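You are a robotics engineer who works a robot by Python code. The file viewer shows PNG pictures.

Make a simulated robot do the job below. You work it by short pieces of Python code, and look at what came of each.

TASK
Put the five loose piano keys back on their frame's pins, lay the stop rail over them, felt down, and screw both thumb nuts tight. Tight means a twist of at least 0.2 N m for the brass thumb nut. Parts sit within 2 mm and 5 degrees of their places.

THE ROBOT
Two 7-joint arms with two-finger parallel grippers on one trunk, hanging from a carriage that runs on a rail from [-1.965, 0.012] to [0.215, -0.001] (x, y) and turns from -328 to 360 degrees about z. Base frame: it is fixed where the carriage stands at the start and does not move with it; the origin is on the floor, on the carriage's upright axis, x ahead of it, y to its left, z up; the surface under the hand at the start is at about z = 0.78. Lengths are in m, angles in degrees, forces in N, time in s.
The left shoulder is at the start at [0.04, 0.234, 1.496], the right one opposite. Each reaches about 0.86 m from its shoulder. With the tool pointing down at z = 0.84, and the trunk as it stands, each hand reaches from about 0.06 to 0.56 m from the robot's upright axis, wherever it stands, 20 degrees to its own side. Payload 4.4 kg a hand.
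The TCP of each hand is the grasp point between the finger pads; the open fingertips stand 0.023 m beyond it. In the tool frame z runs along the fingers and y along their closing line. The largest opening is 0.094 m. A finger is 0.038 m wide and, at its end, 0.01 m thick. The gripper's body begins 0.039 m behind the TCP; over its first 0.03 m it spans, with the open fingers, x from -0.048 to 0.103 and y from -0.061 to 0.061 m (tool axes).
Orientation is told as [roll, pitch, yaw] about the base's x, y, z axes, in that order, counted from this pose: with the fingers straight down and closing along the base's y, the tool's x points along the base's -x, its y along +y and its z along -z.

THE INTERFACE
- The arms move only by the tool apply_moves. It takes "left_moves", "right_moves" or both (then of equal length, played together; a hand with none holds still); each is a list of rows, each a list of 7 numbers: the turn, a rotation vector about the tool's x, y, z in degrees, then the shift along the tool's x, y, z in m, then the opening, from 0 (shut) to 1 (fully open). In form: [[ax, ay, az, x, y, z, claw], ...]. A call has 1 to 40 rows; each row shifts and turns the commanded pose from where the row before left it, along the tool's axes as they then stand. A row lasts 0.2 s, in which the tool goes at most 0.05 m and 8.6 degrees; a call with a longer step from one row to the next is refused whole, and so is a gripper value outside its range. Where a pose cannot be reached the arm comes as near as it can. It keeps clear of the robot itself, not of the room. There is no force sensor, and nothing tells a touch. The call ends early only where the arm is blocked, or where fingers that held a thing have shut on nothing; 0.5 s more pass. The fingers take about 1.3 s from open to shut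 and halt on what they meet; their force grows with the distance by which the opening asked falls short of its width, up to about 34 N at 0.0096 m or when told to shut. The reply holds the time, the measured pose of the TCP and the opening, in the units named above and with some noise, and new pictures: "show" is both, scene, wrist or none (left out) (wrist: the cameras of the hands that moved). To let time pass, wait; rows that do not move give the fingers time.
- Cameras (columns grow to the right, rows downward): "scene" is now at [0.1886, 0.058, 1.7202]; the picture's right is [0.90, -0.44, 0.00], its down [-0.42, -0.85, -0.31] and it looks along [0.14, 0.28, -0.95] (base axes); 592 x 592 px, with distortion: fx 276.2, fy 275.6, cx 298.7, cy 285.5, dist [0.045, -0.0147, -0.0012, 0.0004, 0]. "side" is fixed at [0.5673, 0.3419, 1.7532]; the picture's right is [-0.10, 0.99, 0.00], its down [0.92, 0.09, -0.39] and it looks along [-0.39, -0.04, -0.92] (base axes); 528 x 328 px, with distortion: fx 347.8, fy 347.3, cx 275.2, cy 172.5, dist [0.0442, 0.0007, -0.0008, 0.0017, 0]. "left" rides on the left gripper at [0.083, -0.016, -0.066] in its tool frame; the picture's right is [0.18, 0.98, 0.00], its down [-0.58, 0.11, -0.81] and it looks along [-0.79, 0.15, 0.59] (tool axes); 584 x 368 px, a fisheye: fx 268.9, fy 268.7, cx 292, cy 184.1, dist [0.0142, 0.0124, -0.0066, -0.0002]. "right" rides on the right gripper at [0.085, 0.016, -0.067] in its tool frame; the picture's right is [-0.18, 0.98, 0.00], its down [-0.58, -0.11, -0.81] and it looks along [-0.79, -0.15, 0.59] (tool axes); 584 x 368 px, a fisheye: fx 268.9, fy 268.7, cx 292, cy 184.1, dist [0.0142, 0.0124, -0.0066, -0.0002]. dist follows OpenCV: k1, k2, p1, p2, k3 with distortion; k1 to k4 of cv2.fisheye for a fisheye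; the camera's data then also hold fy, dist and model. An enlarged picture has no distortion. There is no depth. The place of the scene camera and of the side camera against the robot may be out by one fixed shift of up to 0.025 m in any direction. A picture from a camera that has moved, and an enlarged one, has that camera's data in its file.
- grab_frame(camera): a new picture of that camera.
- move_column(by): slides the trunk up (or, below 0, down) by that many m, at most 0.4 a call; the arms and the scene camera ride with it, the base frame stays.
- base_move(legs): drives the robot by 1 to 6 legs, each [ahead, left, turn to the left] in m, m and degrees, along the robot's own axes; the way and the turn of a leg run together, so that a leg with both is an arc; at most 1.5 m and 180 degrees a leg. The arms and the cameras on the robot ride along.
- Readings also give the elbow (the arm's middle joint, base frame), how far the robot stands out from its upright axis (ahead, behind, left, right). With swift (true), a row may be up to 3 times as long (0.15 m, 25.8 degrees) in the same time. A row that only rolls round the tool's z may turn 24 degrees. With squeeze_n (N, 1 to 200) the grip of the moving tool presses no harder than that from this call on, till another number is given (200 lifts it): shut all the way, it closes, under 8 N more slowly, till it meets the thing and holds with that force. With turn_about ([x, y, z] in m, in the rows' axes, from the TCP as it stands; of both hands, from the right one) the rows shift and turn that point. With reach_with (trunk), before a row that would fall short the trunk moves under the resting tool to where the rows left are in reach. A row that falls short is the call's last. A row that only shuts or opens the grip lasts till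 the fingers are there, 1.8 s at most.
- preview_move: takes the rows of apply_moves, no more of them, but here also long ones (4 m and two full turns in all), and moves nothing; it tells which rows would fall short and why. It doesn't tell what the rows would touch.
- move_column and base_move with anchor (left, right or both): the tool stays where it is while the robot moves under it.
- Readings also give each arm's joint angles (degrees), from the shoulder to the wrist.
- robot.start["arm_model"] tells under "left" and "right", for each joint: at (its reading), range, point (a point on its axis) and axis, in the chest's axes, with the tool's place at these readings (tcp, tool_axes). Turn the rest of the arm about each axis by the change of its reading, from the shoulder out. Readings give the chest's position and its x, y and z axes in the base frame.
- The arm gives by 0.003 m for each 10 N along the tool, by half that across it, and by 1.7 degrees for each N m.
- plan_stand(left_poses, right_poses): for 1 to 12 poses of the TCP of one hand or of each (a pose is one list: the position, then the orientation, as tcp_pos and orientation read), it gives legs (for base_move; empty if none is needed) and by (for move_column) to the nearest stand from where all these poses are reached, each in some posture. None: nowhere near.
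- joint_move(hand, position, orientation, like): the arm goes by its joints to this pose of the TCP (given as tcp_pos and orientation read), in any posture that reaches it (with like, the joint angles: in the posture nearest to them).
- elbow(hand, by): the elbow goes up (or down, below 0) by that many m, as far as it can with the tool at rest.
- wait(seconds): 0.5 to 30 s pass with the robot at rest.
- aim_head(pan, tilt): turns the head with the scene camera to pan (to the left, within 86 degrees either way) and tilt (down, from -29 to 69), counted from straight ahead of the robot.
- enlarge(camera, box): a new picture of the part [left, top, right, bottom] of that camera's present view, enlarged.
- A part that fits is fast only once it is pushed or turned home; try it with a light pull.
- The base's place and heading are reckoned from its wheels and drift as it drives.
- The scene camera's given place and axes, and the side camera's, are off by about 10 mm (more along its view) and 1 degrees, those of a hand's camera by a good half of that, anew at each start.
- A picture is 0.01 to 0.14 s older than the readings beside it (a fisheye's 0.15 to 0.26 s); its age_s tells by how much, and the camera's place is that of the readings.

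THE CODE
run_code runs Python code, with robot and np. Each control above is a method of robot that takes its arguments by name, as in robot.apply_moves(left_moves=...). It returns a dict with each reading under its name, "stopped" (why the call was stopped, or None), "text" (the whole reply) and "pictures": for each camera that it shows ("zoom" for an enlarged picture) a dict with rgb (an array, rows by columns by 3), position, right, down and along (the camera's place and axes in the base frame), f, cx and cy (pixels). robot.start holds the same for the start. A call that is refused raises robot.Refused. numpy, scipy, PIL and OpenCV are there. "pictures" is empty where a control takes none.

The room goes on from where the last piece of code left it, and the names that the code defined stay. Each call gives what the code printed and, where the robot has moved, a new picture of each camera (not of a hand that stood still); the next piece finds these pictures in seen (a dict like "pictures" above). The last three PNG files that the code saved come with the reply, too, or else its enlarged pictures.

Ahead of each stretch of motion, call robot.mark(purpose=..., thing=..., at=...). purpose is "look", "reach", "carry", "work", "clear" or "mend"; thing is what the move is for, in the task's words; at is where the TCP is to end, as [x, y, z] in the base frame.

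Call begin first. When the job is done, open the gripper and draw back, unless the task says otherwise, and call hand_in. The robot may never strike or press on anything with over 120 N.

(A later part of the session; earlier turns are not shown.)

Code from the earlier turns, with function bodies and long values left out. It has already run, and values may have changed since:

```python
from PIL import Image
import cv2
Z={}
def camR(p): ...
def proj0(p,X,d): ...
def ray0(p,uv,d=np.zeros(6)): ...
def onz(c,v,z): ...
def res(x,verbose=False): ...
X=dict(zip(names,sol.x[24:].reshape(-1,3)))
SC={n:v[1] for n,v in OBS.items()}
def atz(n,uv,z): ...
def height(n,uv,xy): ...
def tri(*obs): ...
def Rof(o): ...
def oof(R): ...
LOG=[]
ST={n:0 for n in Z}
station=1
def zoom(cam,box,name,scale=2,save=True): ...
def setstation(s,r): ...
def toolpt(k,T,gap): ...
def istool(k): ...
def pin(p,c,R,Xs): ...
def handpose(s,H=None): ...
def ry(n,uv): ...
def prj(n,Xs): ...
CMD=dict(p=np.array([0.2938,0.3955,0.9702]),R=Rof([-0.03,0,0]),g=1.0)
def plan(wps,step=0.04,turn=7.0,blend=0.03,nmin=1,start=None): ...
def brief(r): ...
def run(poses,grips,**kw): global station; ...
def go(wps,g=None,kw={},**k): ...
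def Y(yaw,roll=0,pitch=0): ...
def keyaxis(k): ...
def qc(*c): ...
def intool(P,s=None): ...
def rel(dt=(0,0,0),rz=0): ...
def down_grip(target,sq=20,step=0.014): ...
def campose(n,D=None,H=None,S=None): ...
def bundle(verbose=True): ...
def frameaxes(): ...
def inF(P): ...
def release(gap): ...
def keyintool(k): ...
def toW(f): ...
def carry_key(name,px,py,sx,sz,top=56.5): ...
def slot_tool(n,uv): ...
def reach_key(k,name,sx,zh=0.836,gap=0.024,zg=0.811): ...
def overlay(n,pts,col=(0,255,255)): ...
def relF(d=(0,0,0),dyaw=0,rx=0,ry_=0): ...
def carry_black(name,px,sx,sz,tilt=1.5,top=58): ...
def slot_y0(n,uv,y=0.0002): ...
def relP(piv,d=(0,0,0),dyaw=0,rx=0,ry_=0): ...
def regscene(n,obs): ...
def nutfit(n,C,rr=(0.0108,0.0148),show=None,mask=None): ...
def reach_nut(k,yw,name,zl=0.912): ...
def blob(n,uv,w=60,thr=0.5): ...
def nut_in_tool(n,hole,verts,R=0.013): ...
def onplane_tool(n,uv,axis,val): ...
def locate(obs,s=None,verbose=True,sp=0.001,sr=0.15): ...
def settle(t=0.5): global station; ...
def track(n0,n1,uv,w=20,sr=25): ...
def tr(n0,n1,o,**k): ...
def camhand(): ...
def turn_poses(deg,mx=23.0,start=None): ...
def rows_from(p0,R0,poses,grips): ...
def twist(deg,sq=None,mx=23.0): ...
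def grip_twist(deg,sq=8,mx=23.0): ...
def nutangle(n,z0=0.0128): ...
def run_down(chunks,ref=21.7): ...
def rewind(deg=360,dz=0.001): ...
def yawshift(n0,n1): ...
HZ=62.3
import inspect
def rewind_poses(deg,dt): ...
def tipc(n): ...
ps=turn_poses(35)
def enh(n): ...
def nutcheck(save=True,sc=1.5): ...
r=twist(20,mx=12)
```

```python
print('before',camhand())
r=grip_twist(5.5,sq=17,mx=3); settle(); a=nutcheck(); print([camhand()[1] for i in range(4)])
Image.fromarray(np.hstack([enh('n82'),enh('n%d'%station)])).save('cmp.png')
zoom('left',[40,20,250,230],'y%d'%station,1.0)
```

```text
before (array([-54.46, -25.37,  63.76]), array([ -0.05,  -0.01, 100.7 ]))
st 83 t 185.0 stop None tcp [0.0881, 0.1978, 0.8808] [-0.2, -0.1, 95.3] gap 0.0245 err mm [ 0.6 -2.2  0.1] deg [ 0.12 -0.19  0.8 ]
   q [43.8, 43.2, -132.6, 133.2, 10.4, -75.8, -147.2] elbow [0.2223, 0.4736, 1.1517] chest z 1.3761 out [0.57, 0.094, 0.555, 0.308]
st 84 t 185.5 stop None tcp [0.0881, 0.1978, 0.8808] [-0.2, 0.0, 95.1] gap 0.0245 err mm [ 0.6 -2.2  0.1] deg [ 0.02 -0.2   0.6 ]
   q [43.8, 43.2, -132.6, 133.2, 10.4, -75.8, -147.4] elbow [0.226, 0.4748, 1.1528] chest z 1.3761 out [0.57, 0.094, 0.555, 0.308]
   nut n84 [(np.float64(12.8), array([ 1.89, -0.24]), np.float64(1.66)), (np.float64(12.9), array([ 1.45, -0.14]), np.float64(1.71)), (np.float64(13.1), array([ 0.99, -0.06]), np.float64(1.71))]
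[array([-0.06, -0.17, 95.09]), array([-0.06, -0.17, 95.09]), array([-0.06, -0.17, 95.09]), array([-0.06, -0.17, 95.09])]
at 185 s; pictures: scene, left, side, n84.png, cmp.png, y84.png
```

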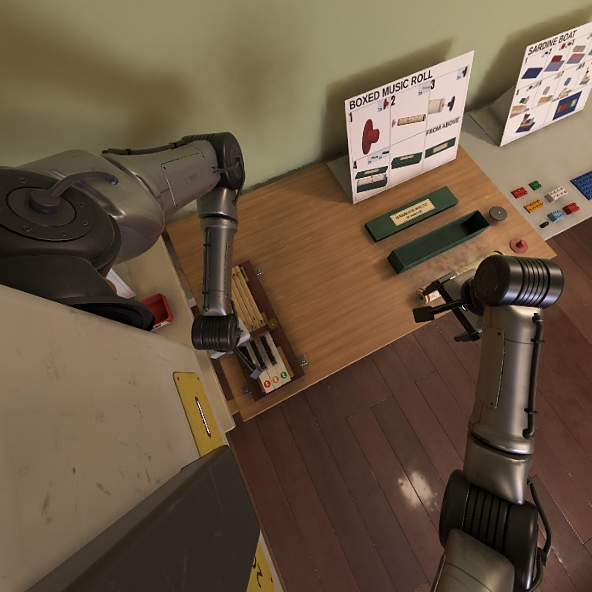

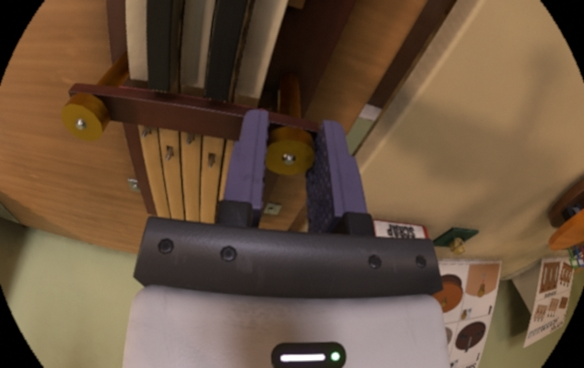

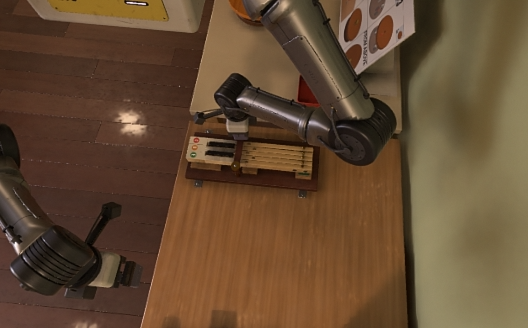

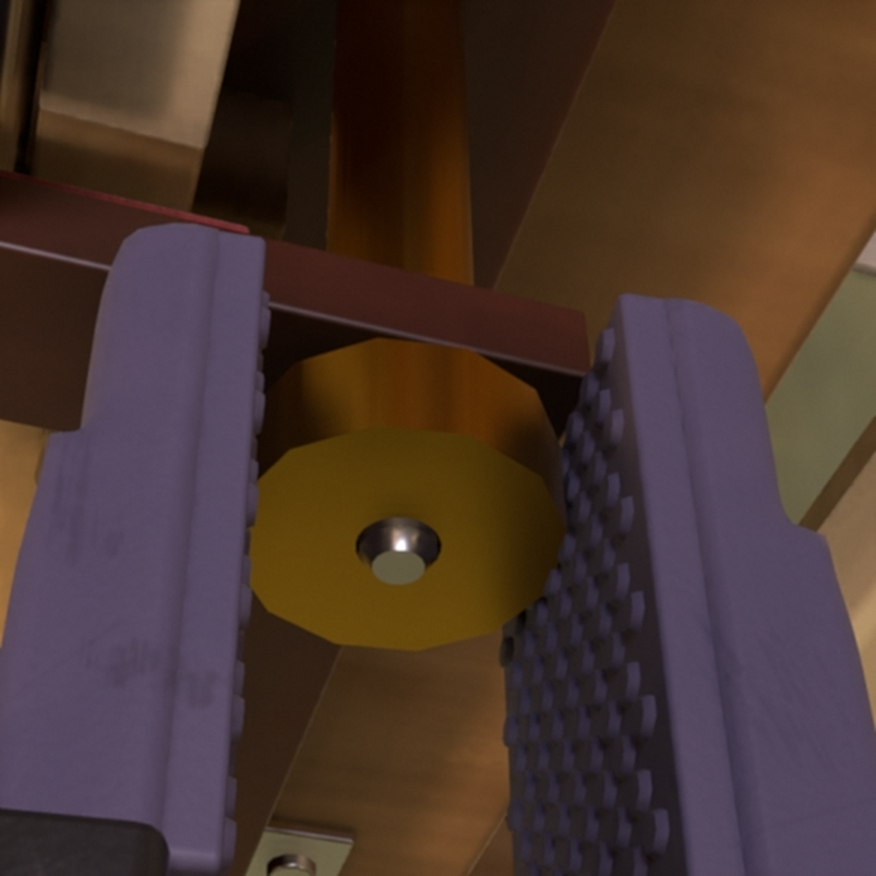

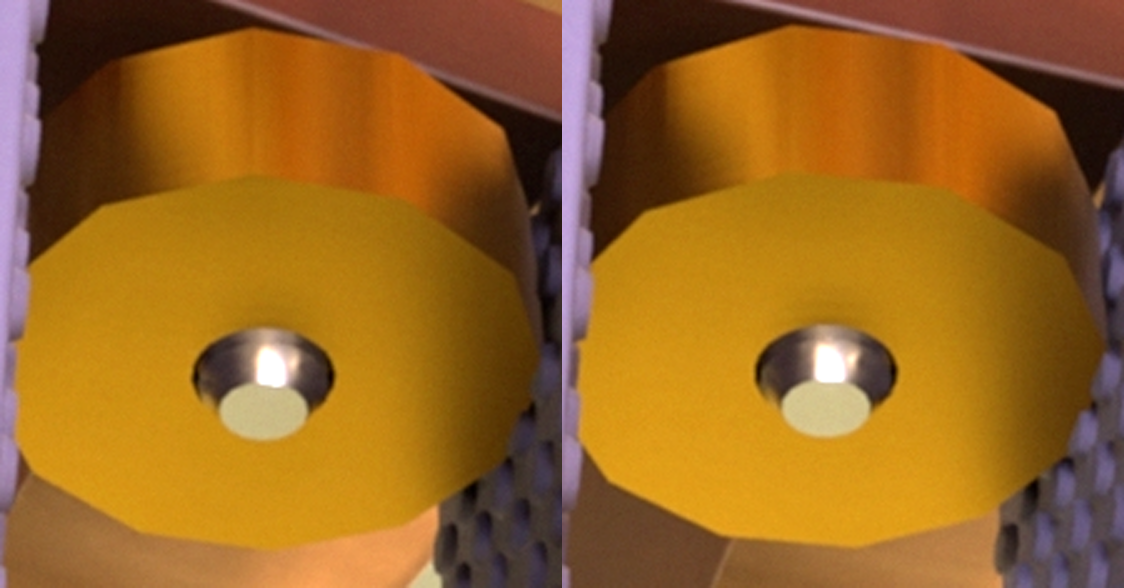

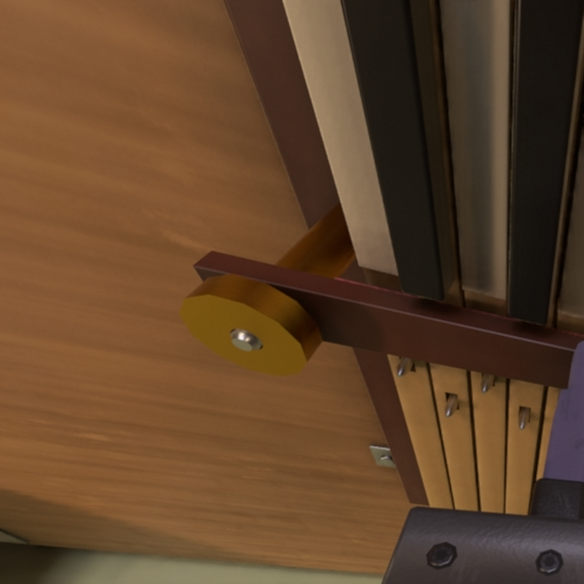

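```python
r=grip_twist(3.0,sq=30,mx=2); settle(); a=nutcheck(save=False); print(camhand())
Image.fromarray(np.hstack([enh('n84'),enh('n%d'%station)])).save('cmp.png')
zoom('left',[40,20,250,230],'y%d'%station,1.0)
```

```text
st 85 t 186.9 stop None tcp [0.0881, 0.1978, 0.8808] [-0.1, -0.2, 92.2] gap 0.0244 err mm [ 0.6 -2.2  0.1] deg [ 0.2  -0.09  0.7 ]
   q [44.5, 42.6, -133.6, 133.2, 10.4, -75.8, -149.4] elbow [0.2304, 0.4692, 1.1572] chest z 1.3761 out [0.57, 0.094, 0.552, 0.308]
st 86 t 187.4 stop None tcp [0.0881, 0.1978, 0.8808] [-0.1, -0.2, 92.2] gap 0.0244 err mm [ 0.6 -2.2  0.1] deg [ 0.2  -0.09  0.7 ]
   q [44.5, 42.6, -133.6, 133.2, 10.4, -75.8, -149.4] elbow [0.2304, 0.4692, 1.1572] chest z 1.3761 out [0.57, 0.094, 0.552, 0.308]
   nut n86 [(np.float64(13.8), array([ 1.89, -0.24]), np.float64(1.7)), (np.float64(12.9), array([ 1.44, -0.14]), np.float64(1.76)), (np.float64(12.9), array([ 0.97, -0.05]), np.float64(1.74))]
(array([-54.84, -25.08,  63.31]), array([-0.08, -0.33, 92.06]))
at 187 s; pictures: scene, side, cmp.png, y86.png
```

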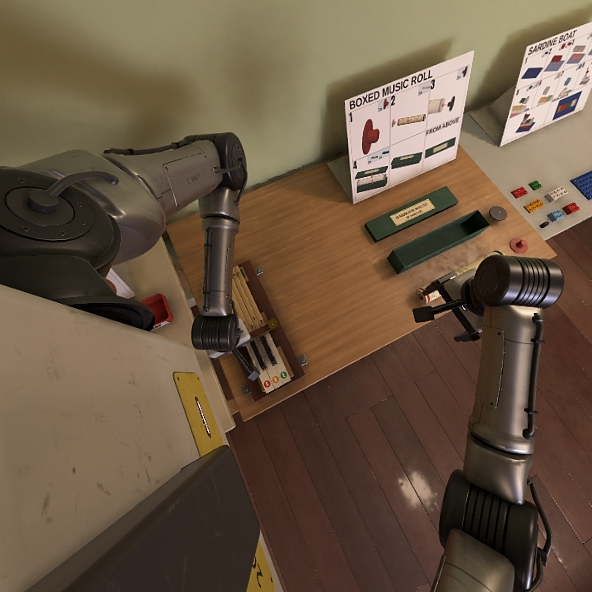

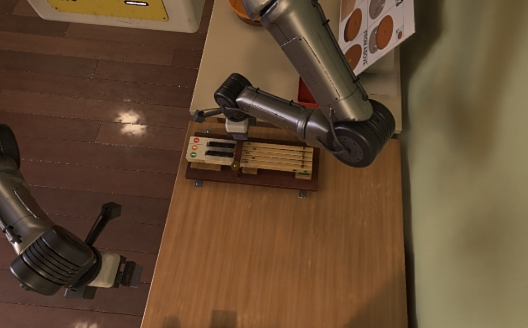

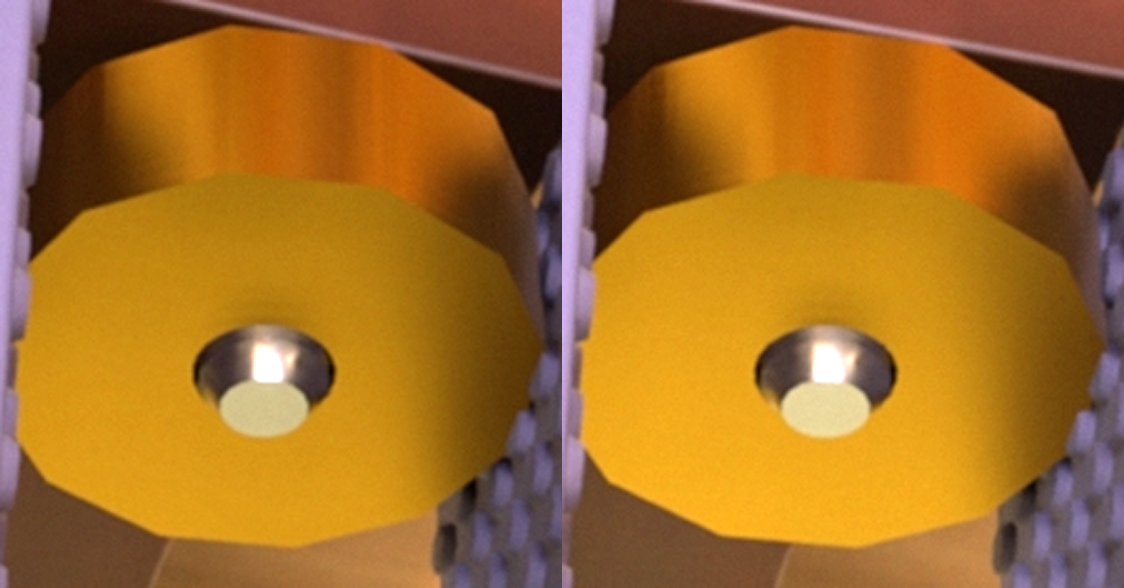

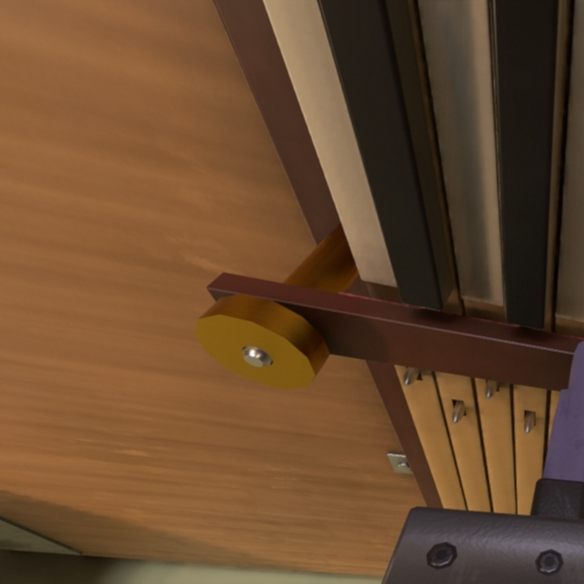

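```python
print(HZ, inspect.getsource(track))
print({k:prj('y84',X[k]).round(0) for k in ['P2','tE','t2','tD','t1','br3']})
YF={'P2':(241,341),'tE':(402,372),'t2':(449,412),'tD':(485,388),'t1':(523,425),'br3':(385,457)}
print(yawshift('y84','y86'))
print([k for k in Z if ST[k] in (62,63,64,65,66,67,68)])
```

```text
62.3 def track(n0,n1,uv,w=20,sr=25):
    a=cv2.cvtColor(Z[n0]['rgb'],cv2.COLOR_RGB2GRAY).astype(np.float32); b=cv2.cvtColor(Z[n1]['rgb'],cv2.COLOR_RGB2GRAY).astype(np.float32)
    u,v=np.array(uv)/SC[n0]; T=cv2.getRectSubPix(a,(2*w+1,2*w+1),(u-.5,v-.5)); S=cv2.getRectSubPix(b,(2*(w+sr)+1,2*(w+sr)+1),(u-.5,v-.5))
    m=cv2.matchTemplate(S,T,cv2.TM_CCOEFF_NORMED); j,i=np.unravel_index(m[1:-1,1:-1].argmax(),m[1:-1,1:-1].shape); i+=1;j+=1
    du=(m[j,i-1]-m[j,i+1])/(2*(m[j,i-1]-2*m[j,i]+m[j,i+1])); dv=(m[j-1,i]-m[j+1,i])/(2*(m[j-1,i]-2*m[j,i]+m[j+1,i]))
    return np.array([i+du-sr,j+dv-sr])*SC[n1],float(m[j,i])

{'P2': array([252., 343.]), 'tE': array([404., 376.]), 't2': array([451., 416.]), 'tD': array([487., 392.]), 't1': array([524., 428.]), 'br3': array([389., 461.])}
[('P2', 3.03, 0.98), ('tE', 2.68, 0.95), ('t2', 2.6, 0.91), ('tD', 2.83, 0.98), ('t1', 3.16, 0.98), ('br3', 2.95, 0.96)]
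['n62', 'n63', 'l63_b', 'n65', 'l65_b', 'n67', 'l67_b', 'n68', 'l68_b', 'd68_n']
at 187 s; pictures: none, as the robot has not moved
```

```python
prev=station
r=twist(4.0,mx=2.5); settle(); a=nutcheck(save=False); print(camhand())
Image.fromarray(np.hstack([enh('n%d'%prev),enh('n%d'%station)])).save('cmp.png')
zoom('left',[40,20,250,230],'y%d'%station,1.0)
YF={k:tuple(np.array(uv)+track('y84','y86',uv,w=10,sr=75)[0]) for k,uv in YF.items()}
print(yawshift('y%d'%prev,'y%d'%station))
```

```text
st 87 t 188.3 stop None tcp [0.0881, 0.1978, 0.8808] [-0.1, -0.2, 88.7] gap 0.0244 err mm [ 0.6 -2.2  0.1] deg [ 0.2  -0.11  1.2 ]
   q [45.5, 42.0, -134.8, 133.2, 10.4, -75.6, -151.8] elbow [0.2366, 0.4692, 1.1572] chest z 1.3761 out [0.57, 0.094, 0.549, 0.308]
st 88 t 188.8 stop None tcp [0.0881, 0.1978, 0.8808] [-0.1, -0.1, 88.5] gap 0.0244 err mm [ 0.6 -2.2  0.1] deg [ 0.1 -0.1  1. ]
   q [45.5, 41.9, -134.9, 133.2, 10.5, -75.6, -152.0] elbow [0.2366, 0.4692, 1.1572] chest z 1.3761 out [0.57, 0.094, 0.549, 0.308]
   nut n88 [(np.float64(13.1), array([ 1.93, -0.25]), np.float64(1.78)), (np.float64(13.0), array([ 1.47, -0.15]), np.float64(1.84)), (np.float64(13.0), array([ 1.  , -0.06]), np.float64(1.81))]
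(array([-55.05, -26.54,  62.98]), array([-0.01, -0.23, 88.39]))
[('P2', 3.7, 0.97), ('tE', 3.35, 0.95), ('t2', 3.41, 0.92), ('tD', 3.25, 0.94), ('t1', 3.48, 0.97), ('br3', 3.69, 0.93)]
at 189 s; pictures: scene, left, side, cmp.png, y88.png
```

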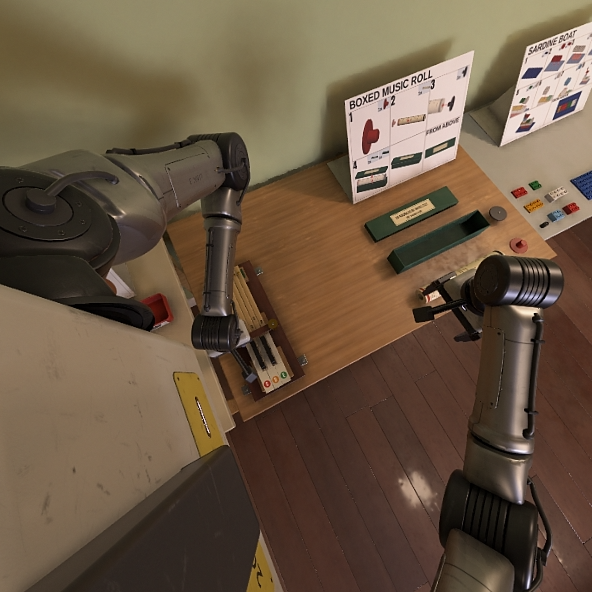

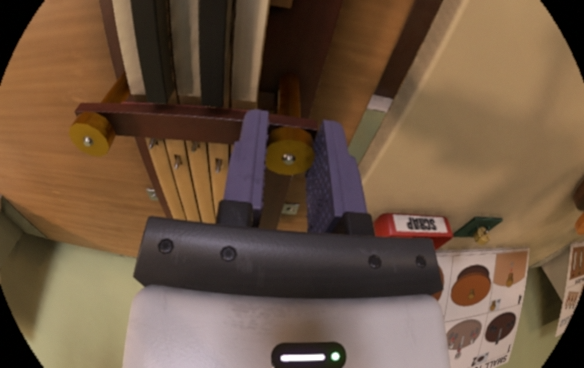

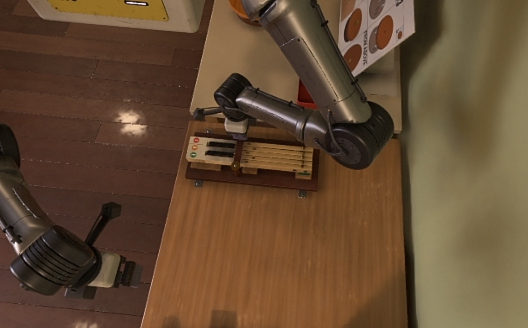

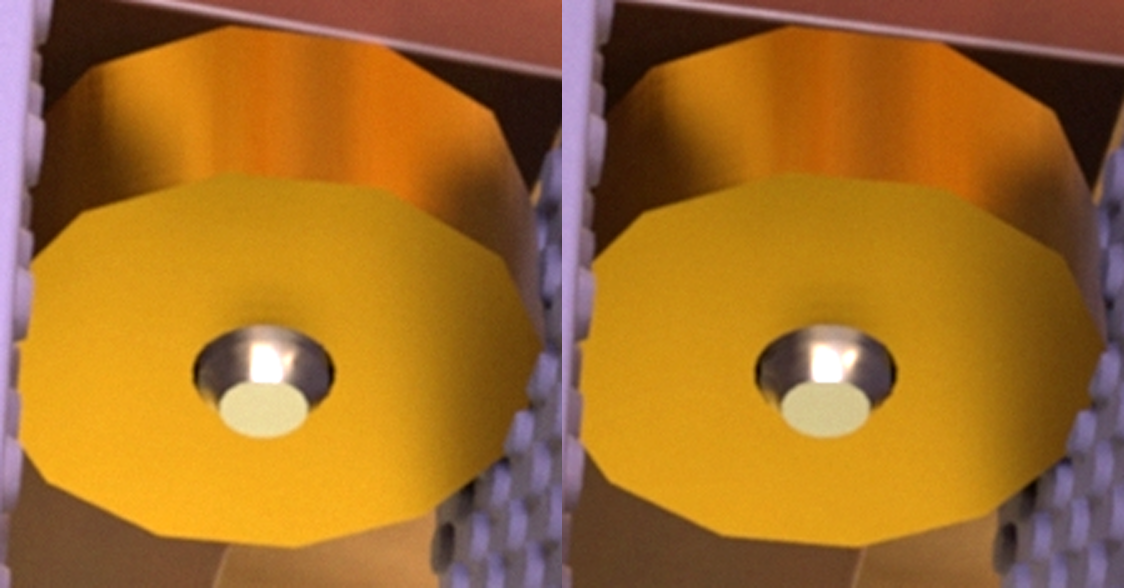

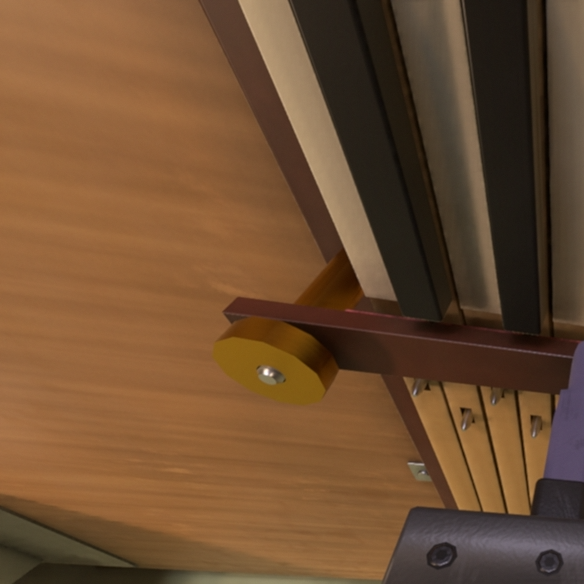

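```python
prev=station
robot.mark(purpose='clear',thing='second thumb nut',at=(CMD['p']+[0,0,0.12]).tolist())
r=release(0.036); a=nutcheck(save=False); print(camhand())
zoom('left',[40,20,250,230],'y%d'%station,1.0)
YF={k:tuple(np.array(uv)+track('y86','y88',uv,w=10,sr=75)[0]) for k,uv in YF.items()}
print(yawshift('y%d'%prev,'y%d'%station))
Image.fromarray(np.hstack([enh('n68'),enh('n%d'%station)])).save('cmp.png')
```

```text
st 89 t 190.0 stop None tcp [0.0885, 0.1985, 0.881] [-0.1, -0.1, 87.9] gap 0.0363 err mm [ 1.  -1.5  0.3] deg [ 0.1 -0.1  0.4]
   q [45.7, 41.8, -135.0, 133.3, 10.5, -75.7, -152.4] elbow [0.2362, 0.4662, 1.153] chest z 1.3761 out [0.57, 0.094, 0.549, 0.308]
   nut n89 [(np.float64(12.4), array([ 2.71, -0.43]), np.float64(1.6)), (np.float64(12.5), array([ 2.28, -0.32]), np.float64(1.67)), (np.float64(11.9), array([ 1.86, -0.21]), np.float64(1.76))]
(array([-55.74, -25.04,  64.13]), array([-0.08, -0.21, 87.81]))
[('P2', 0.11, 0.99), ('tE', 0.08, 0.98), ('t2', -0.04, 0.98), ('tD', -0.28, 0.97), ('t1', -23.28, 0.88), ('br3', 0.55, 0.95)]
at 190 s; pictures: scene, left, side, y89.png, cmp.png
```

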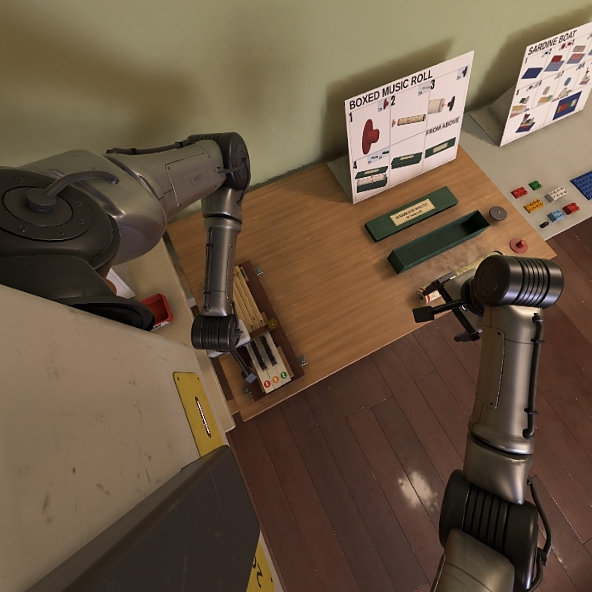

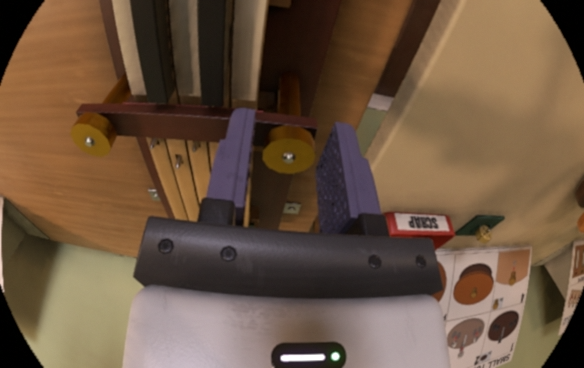

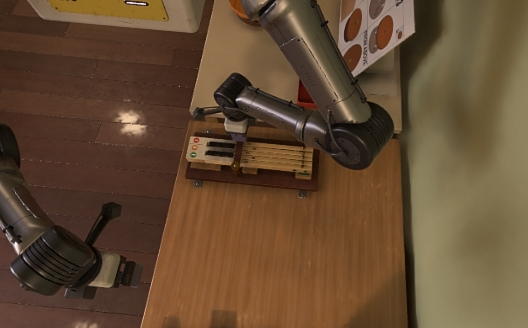

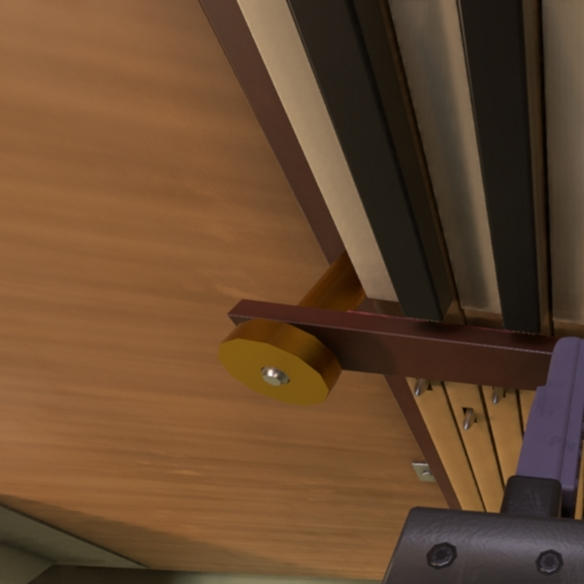

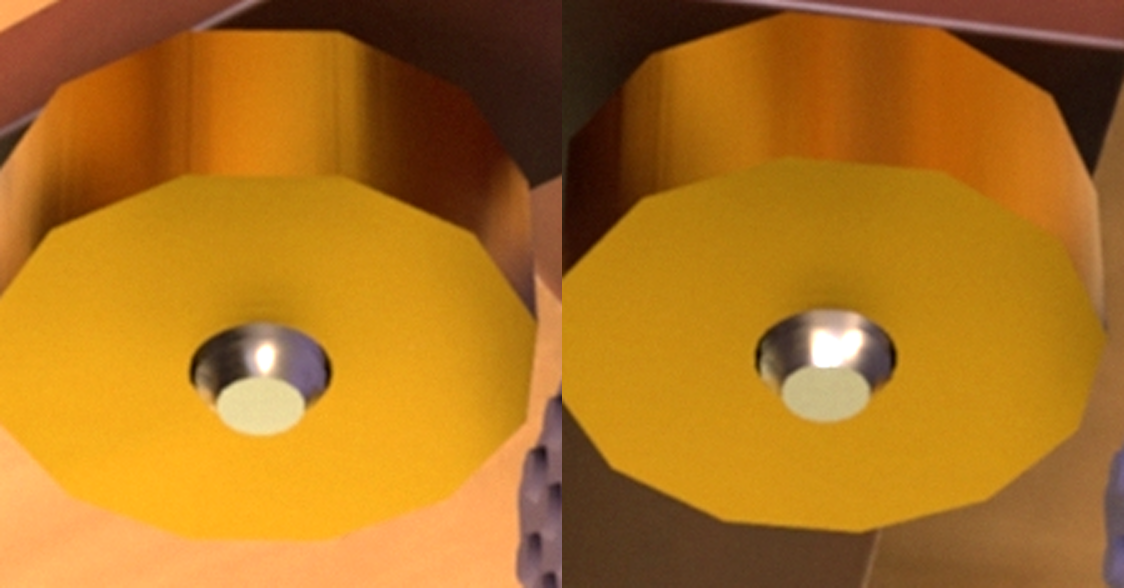

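```python
def motion(pairs):
    # pairs: list of (n0,n1,P_world,uv) ; solves the hand's shift and turn about z between the two pictures
    obs=[]
    for n0,n1,P,uv in pairs:
        uv=prj(n0,P) if uv is None else np.array(uv,float)
        W=Z[n0]['rgb'].shape[1]*SC[n0]; Hh=Z[n0]['rgb'].shape[0]*SC[n0]
        if not(20<uv[0]<W-20 and 20<uv[1]<Hh-20): continue
        d,q=track(n0,n1,uv,w=14 if n0[0]!='n' else 32,sr=14)
        if q<0.93: continue
        zt=(HZ-inF(P)[2])/1000
        p0=onz(*slot_tool(n0,uv),zt); p1=onz(*slot_tool(n1,uv+d),zt)
        obs.append((p0[:2]*1000,(p1-p0)[:2]*1000)); print('  ',n0,uv.round(0),d.round(1),round(q,2),obs[-1][0].round(1),obs[-1][1].round(2))
    A=[];b=[]
    for p,d in obs:
        if np.linalg.norm(d)<0.05: continue
        A+= [[1,0,p[1]],[0,1,-p[0]]]; b+=list(d)
    s=np.linalg.lstsq(np.array(A),np.array(b),rcond=None)[0]; return s[:2].round(2),np.degrees(s[2]).round(2)
print('nut2',motion([('n88','n89',X['P1'],(398,556))]+[('y88','y89',X[k],uv) for k,uv in YF.items() if k!='t1']))
print('nut1',motion([('n67','n68',X['P2'],(397,558))]+[('l67_b','l68_b',X[k],None) for k in ['P1','tC','t1','tD','t2','tE','br1','br2','br3','br4','F1','F2','F3','F4','G1','G2','G3','G4']]))
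overlay('l67_b',[X[k] for k in ['P1','tC','t1','tD','t2','tE','br1','br2','br3','br4']])
```

```text
n88 [398. 556.] [ 0.6 -9.3] 0.93 [-0.3  0.2] [ 1.07 -0.15]
   y88 [266. 377.] [4.3 1. ] 0.99 [  -2.3 -109.6] [-0.19  0.99]
   y88 [418. 390.] [ 2.3 -0.1] 0.98 [-22.8 -80.2] [0.19 0.84]
   y88 [466. 424.] [ 2.1 -0.9] 0.99 [-40.  -66.2] [0.73 0.95]
   y88 [495. 399.] [ 1.8 -0.4] 0.98 [-22.8 -52.9] [0.33 0.68]
   y88 [422. 473.] [3.8 0.4] 0.97 [-189.4 -138.2] [-0.03  2.74]
nut2 (array([1.18, 0.49]), np.float64(0.64))
   n67 [397. 558.] [-0.  -3.7] 0.99 [-0.7  0.2] [ 0.43 -0.08]
   l67_b [733. 466.] [  6.  -15.6] 0.99 [74.8 75.9] [ 1.3  -0.92]
   l67_b [390. 644.] [ 2.9 -8.6] 0.97 [39.8 74.6] [ 1.33 -0.58]
   l67_b [308. 763.] [ 3.2 -5.4] 0.98 [17.1 77. ] [ 1.16 -0.22]
   l67_b [194. 728.] [ 2.3 -4.4] 0.98 [20.3 54.4] [ 0.88 -0.1 ]
   l67_b [142. 827.] [ 2.4 -4.7] 0.98 [-2.4 56.8] [ 1.21 -0.14]
   l67_b [593. 831.] [ 8.9 -6.3] 0.97 [-39.2 234. ] [2.73 0.18]
   l67_b [450. 607.] [ 3.9 -7.9] 0.99 [ 31.4 107.9] [ 1.5 -0.5]
   l67_b [431. 399.] [  0.7 -11.4] 0.97 [60.6 79. ] [ 1.35 -1.03]
nut1 (array([ 0.48, -0.15]), np.float64(0.57))
at 190 s; pictures: l67_b.png
```

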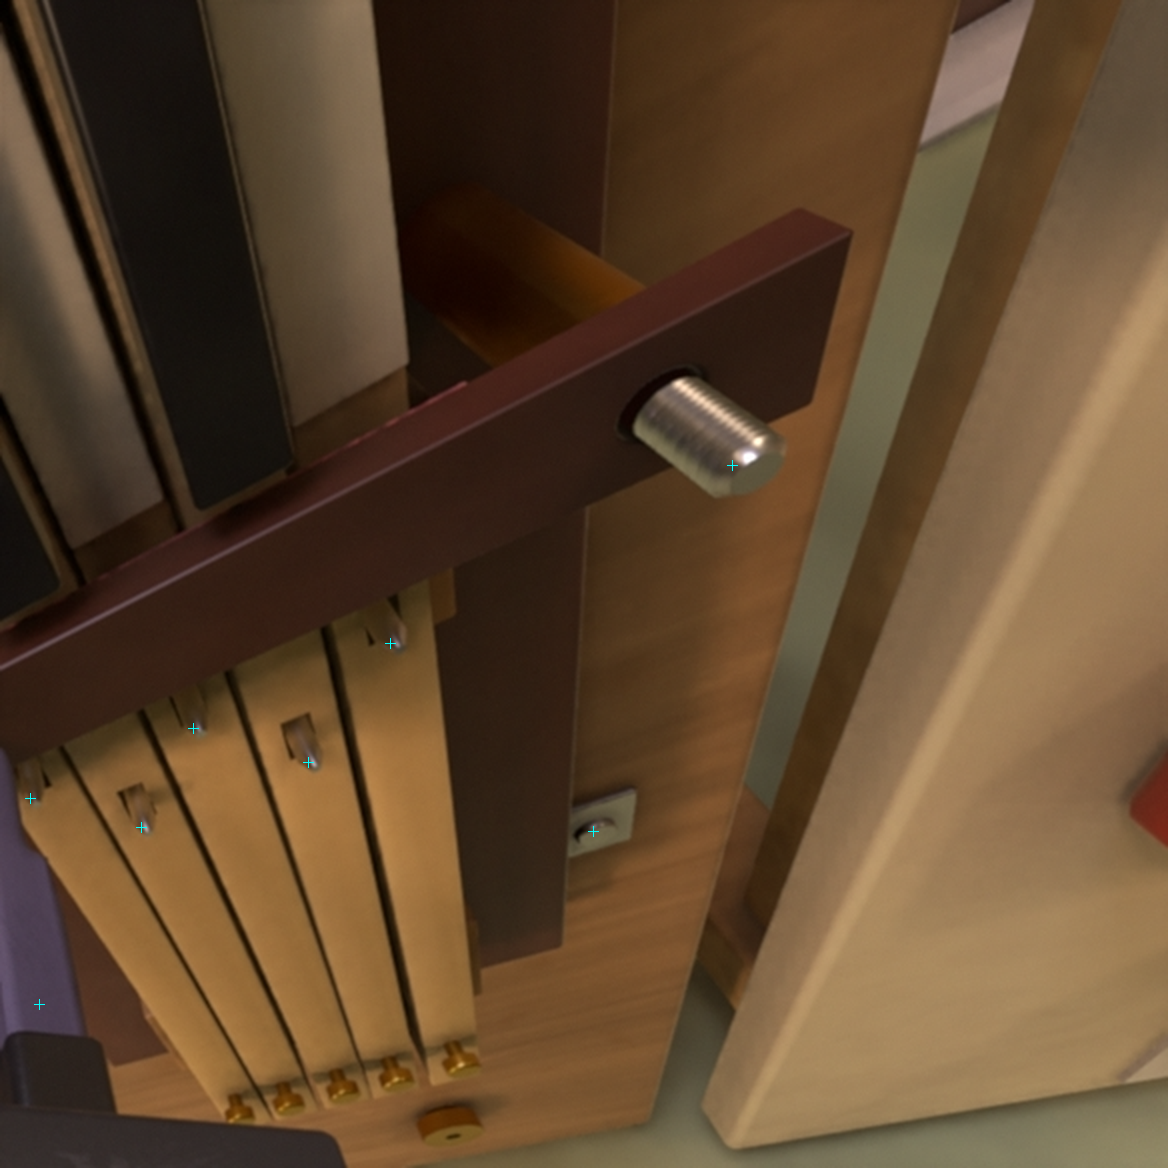

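```python
p0=CMD['p'].copy(); R0=CMD['R'].copy()
ok=None
for d in ([0.0,0.0,0.11],[0.06,0.06,0.11],[0.12,0.1,0.11]):
    poses=plan([(p0+[0,0,0.05],R0),(p0+d,R0)],step=0.025,blend=0.02)
    grips=[min(1.0,0.036/0.094+max(0,(p[2]-p0[2]-0.005))/0.06) for p,R in poses]
    t=robot.preview_move(left_moves=rows_from(CMD['p'],CMD['R'],poses,grips))['text']; print(d,len(poses),t[:200])
    if t.startswith('every row'): ok=d; break
if ok is not None:
    robot.mark(purpose='clear',thing='second thumb nut',at=(p0+ok).tolist())
    r=run(poses,grips)
    zoom('scene',[190,250,330,410],'fin_scene',1.5); zoom('side',[175,115,340,205],'fin_side',2)
```

```text
[0.0, 0.0, 0.11] 7 left hand would fall short: row 4, 5, 6, 7 (row 4: joint 4 at its end (1 is at the shoulder); short by 0.012 m and 0.0 degrees; the last pose is in reach with the trunk moved by 0.1 m; with reach_with
[0.06, 0.06, 0.11] 9 left hand would fall short: row 5, 6, 7, 8 (row 5: joint 4 at its end (1 is at the shoulder); short by 0.023 m and 0.0 degrees; the last pose is in reach with the trunk moved by 0.05 m; with reach_wit
[0.12, 0.1, 0.11] 11 left hand would fall short: row 5, 6 (row 5: joint 4 at its end (1 is at the shoulder); short by 0.012 m and 0.0 degrees; another posture of the arm reaches the last pose; with reach_with the robot lo
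at 190 s; pictures: scene, side
```

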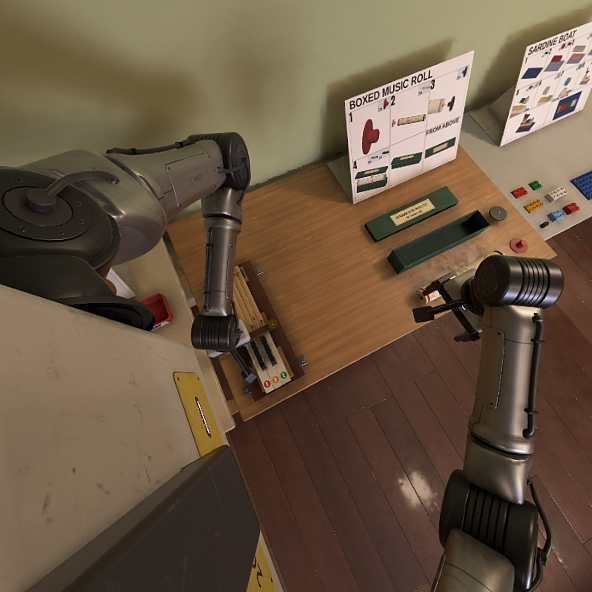

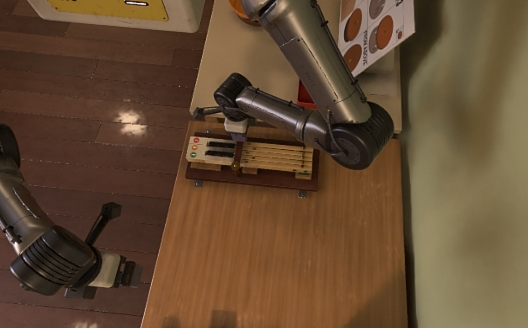

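```python
poses=[(p0+[0,0,h],R0) for h in (0.006,0.016,0.028,0.035)]
grips=[0.55,0.75,1.0,1.0]
t=robot.preview_move(left_moves=rows_from(CMD['p'],CMD['R'],poses,grips))['text']; print(t[:200])
if t.startswith('every row'):
    robot.mark(purpose='clear',thing='second thumb nut',at=(p0+[0,0,0.155]).tolist())
    r=run(poses,grips)
    if not r['stopped']:
        r=robot.move_column(by=0.12); print(r['text'][:900])
    zoom('scene',[195,240,335,400],'fin_scene',1.5); zoom('side',[175,115,340,205],'fin_side',2); zoom('left',[130,40,360,230],'fin_left',1.5)
```

```text
every row is in reach
st 90 t 191.1 stop None tcp [0.0879, 0.1972, 0.9175] [-0.1, 0.0, 87.9] gap 0.0936 err mm [ 0.4 -2.8  1.8] deg [-0.  -0.1  0.4]
   q [47.7, 43.1, -135.2, 139.6, 11.5, -80.0, -152.3] elbow [0.2382, 0.471, 1.1636] chest z 1.3761 out [0.57, 0.094, 0.555, 0.308]
time_s: 193.1
left_tcp_pos: [0.0881, 0.1986, 1.0353]
left_orientation: [-0.1, 0.0, 87.9]
left_finger_gap: 0.0936
left_joint angles: [47.6, 43.3, -134.9, 139.5, 11.4, -79.9, -152.6]
left_elbow: [0.2348, 0.4721, 1.287]
right_tcp_pos: [0.5158, 0.0242, 1.1805]
right_orientation: [0.0, 0.0, 0.0]
right_finger_gap: 0.0941
right_joint angles: [47.6, 3.2, -53.7, 83.8, 40.9, -109.4, 57.3]
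right_elbow: [0.329, -0.2309, 1.2595]
trunk travel left (down, up): [-0.633, 0.137]
robot x, y, heading: [-0.0032, -0.0025, 0.0]
stands out: [0.57, 0.094, 0.556, 0.308]
chest position: [-0.0003, -0.0004, 1.495]
chest axes: [[1.0, 0.0, -0.0001], [0.0, 1.0, 0.0], [0.0001, 0.0, 1.0]]
head pan, tilt: [63.7, 71.7]
at 193 s; pictures: scene, right, left, side, fin_scene.png, fin_side.png, fin_left.png
```

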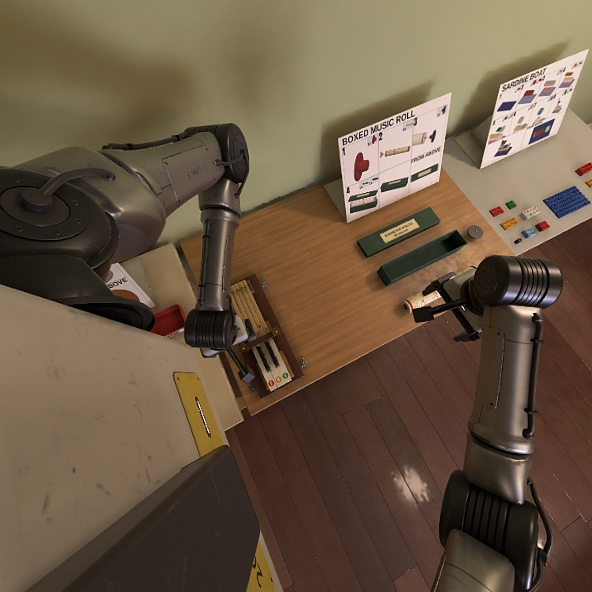

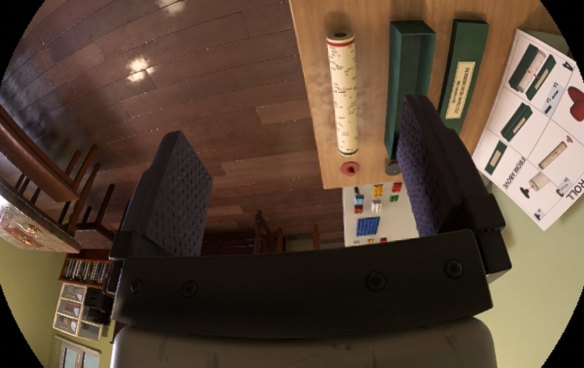

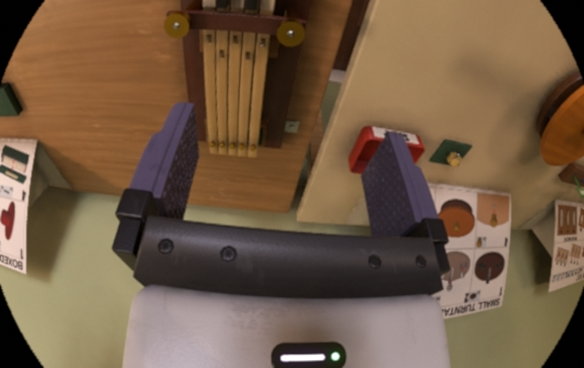

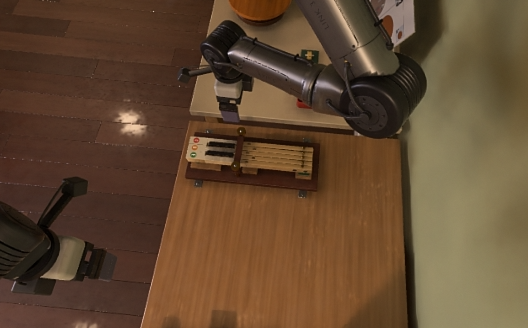

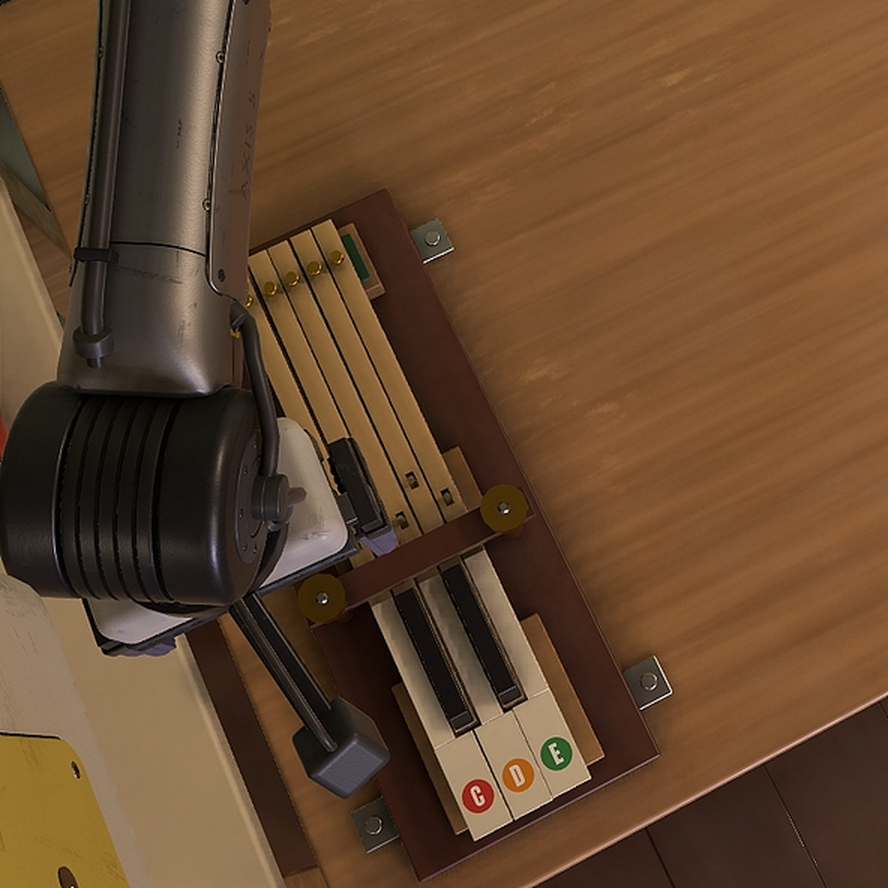

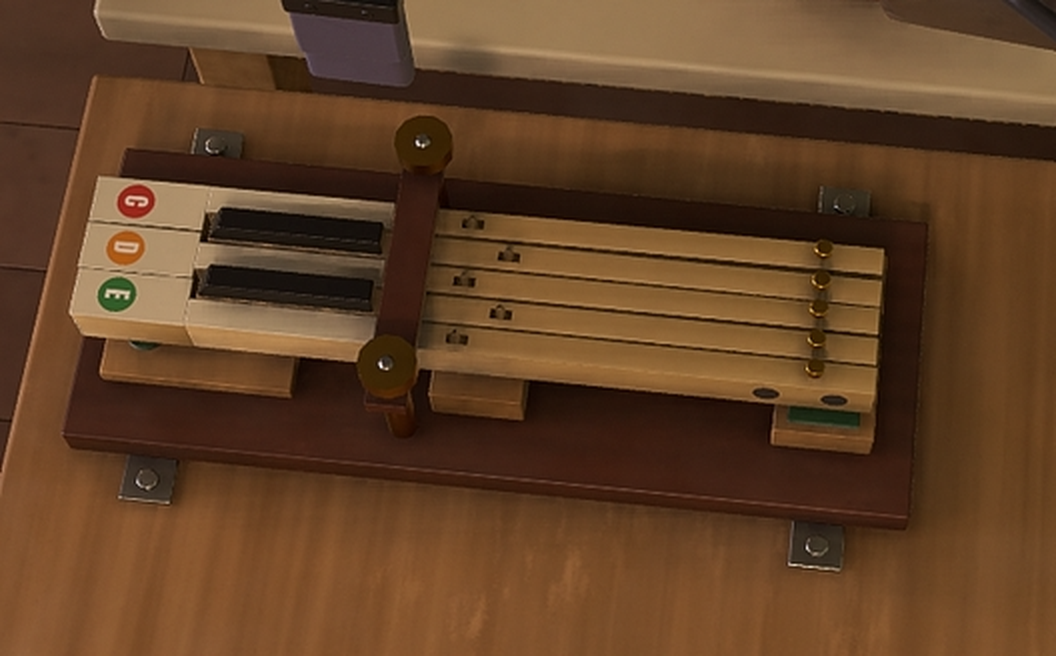

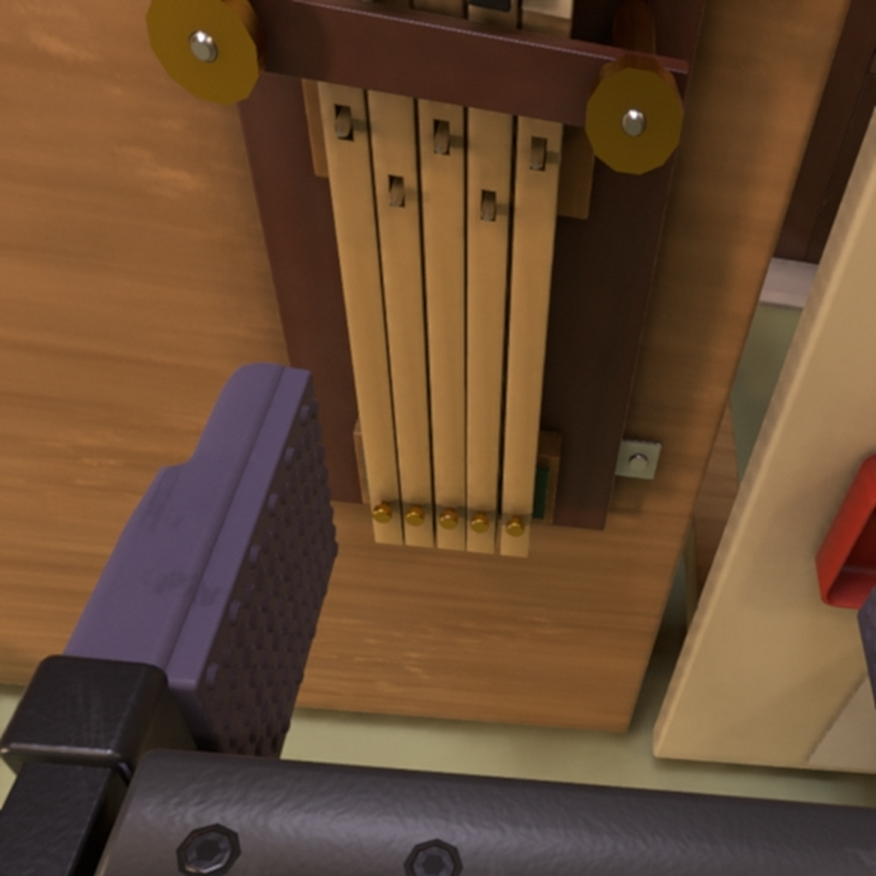

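Request:
hand_in()

```text
Handed in.
```

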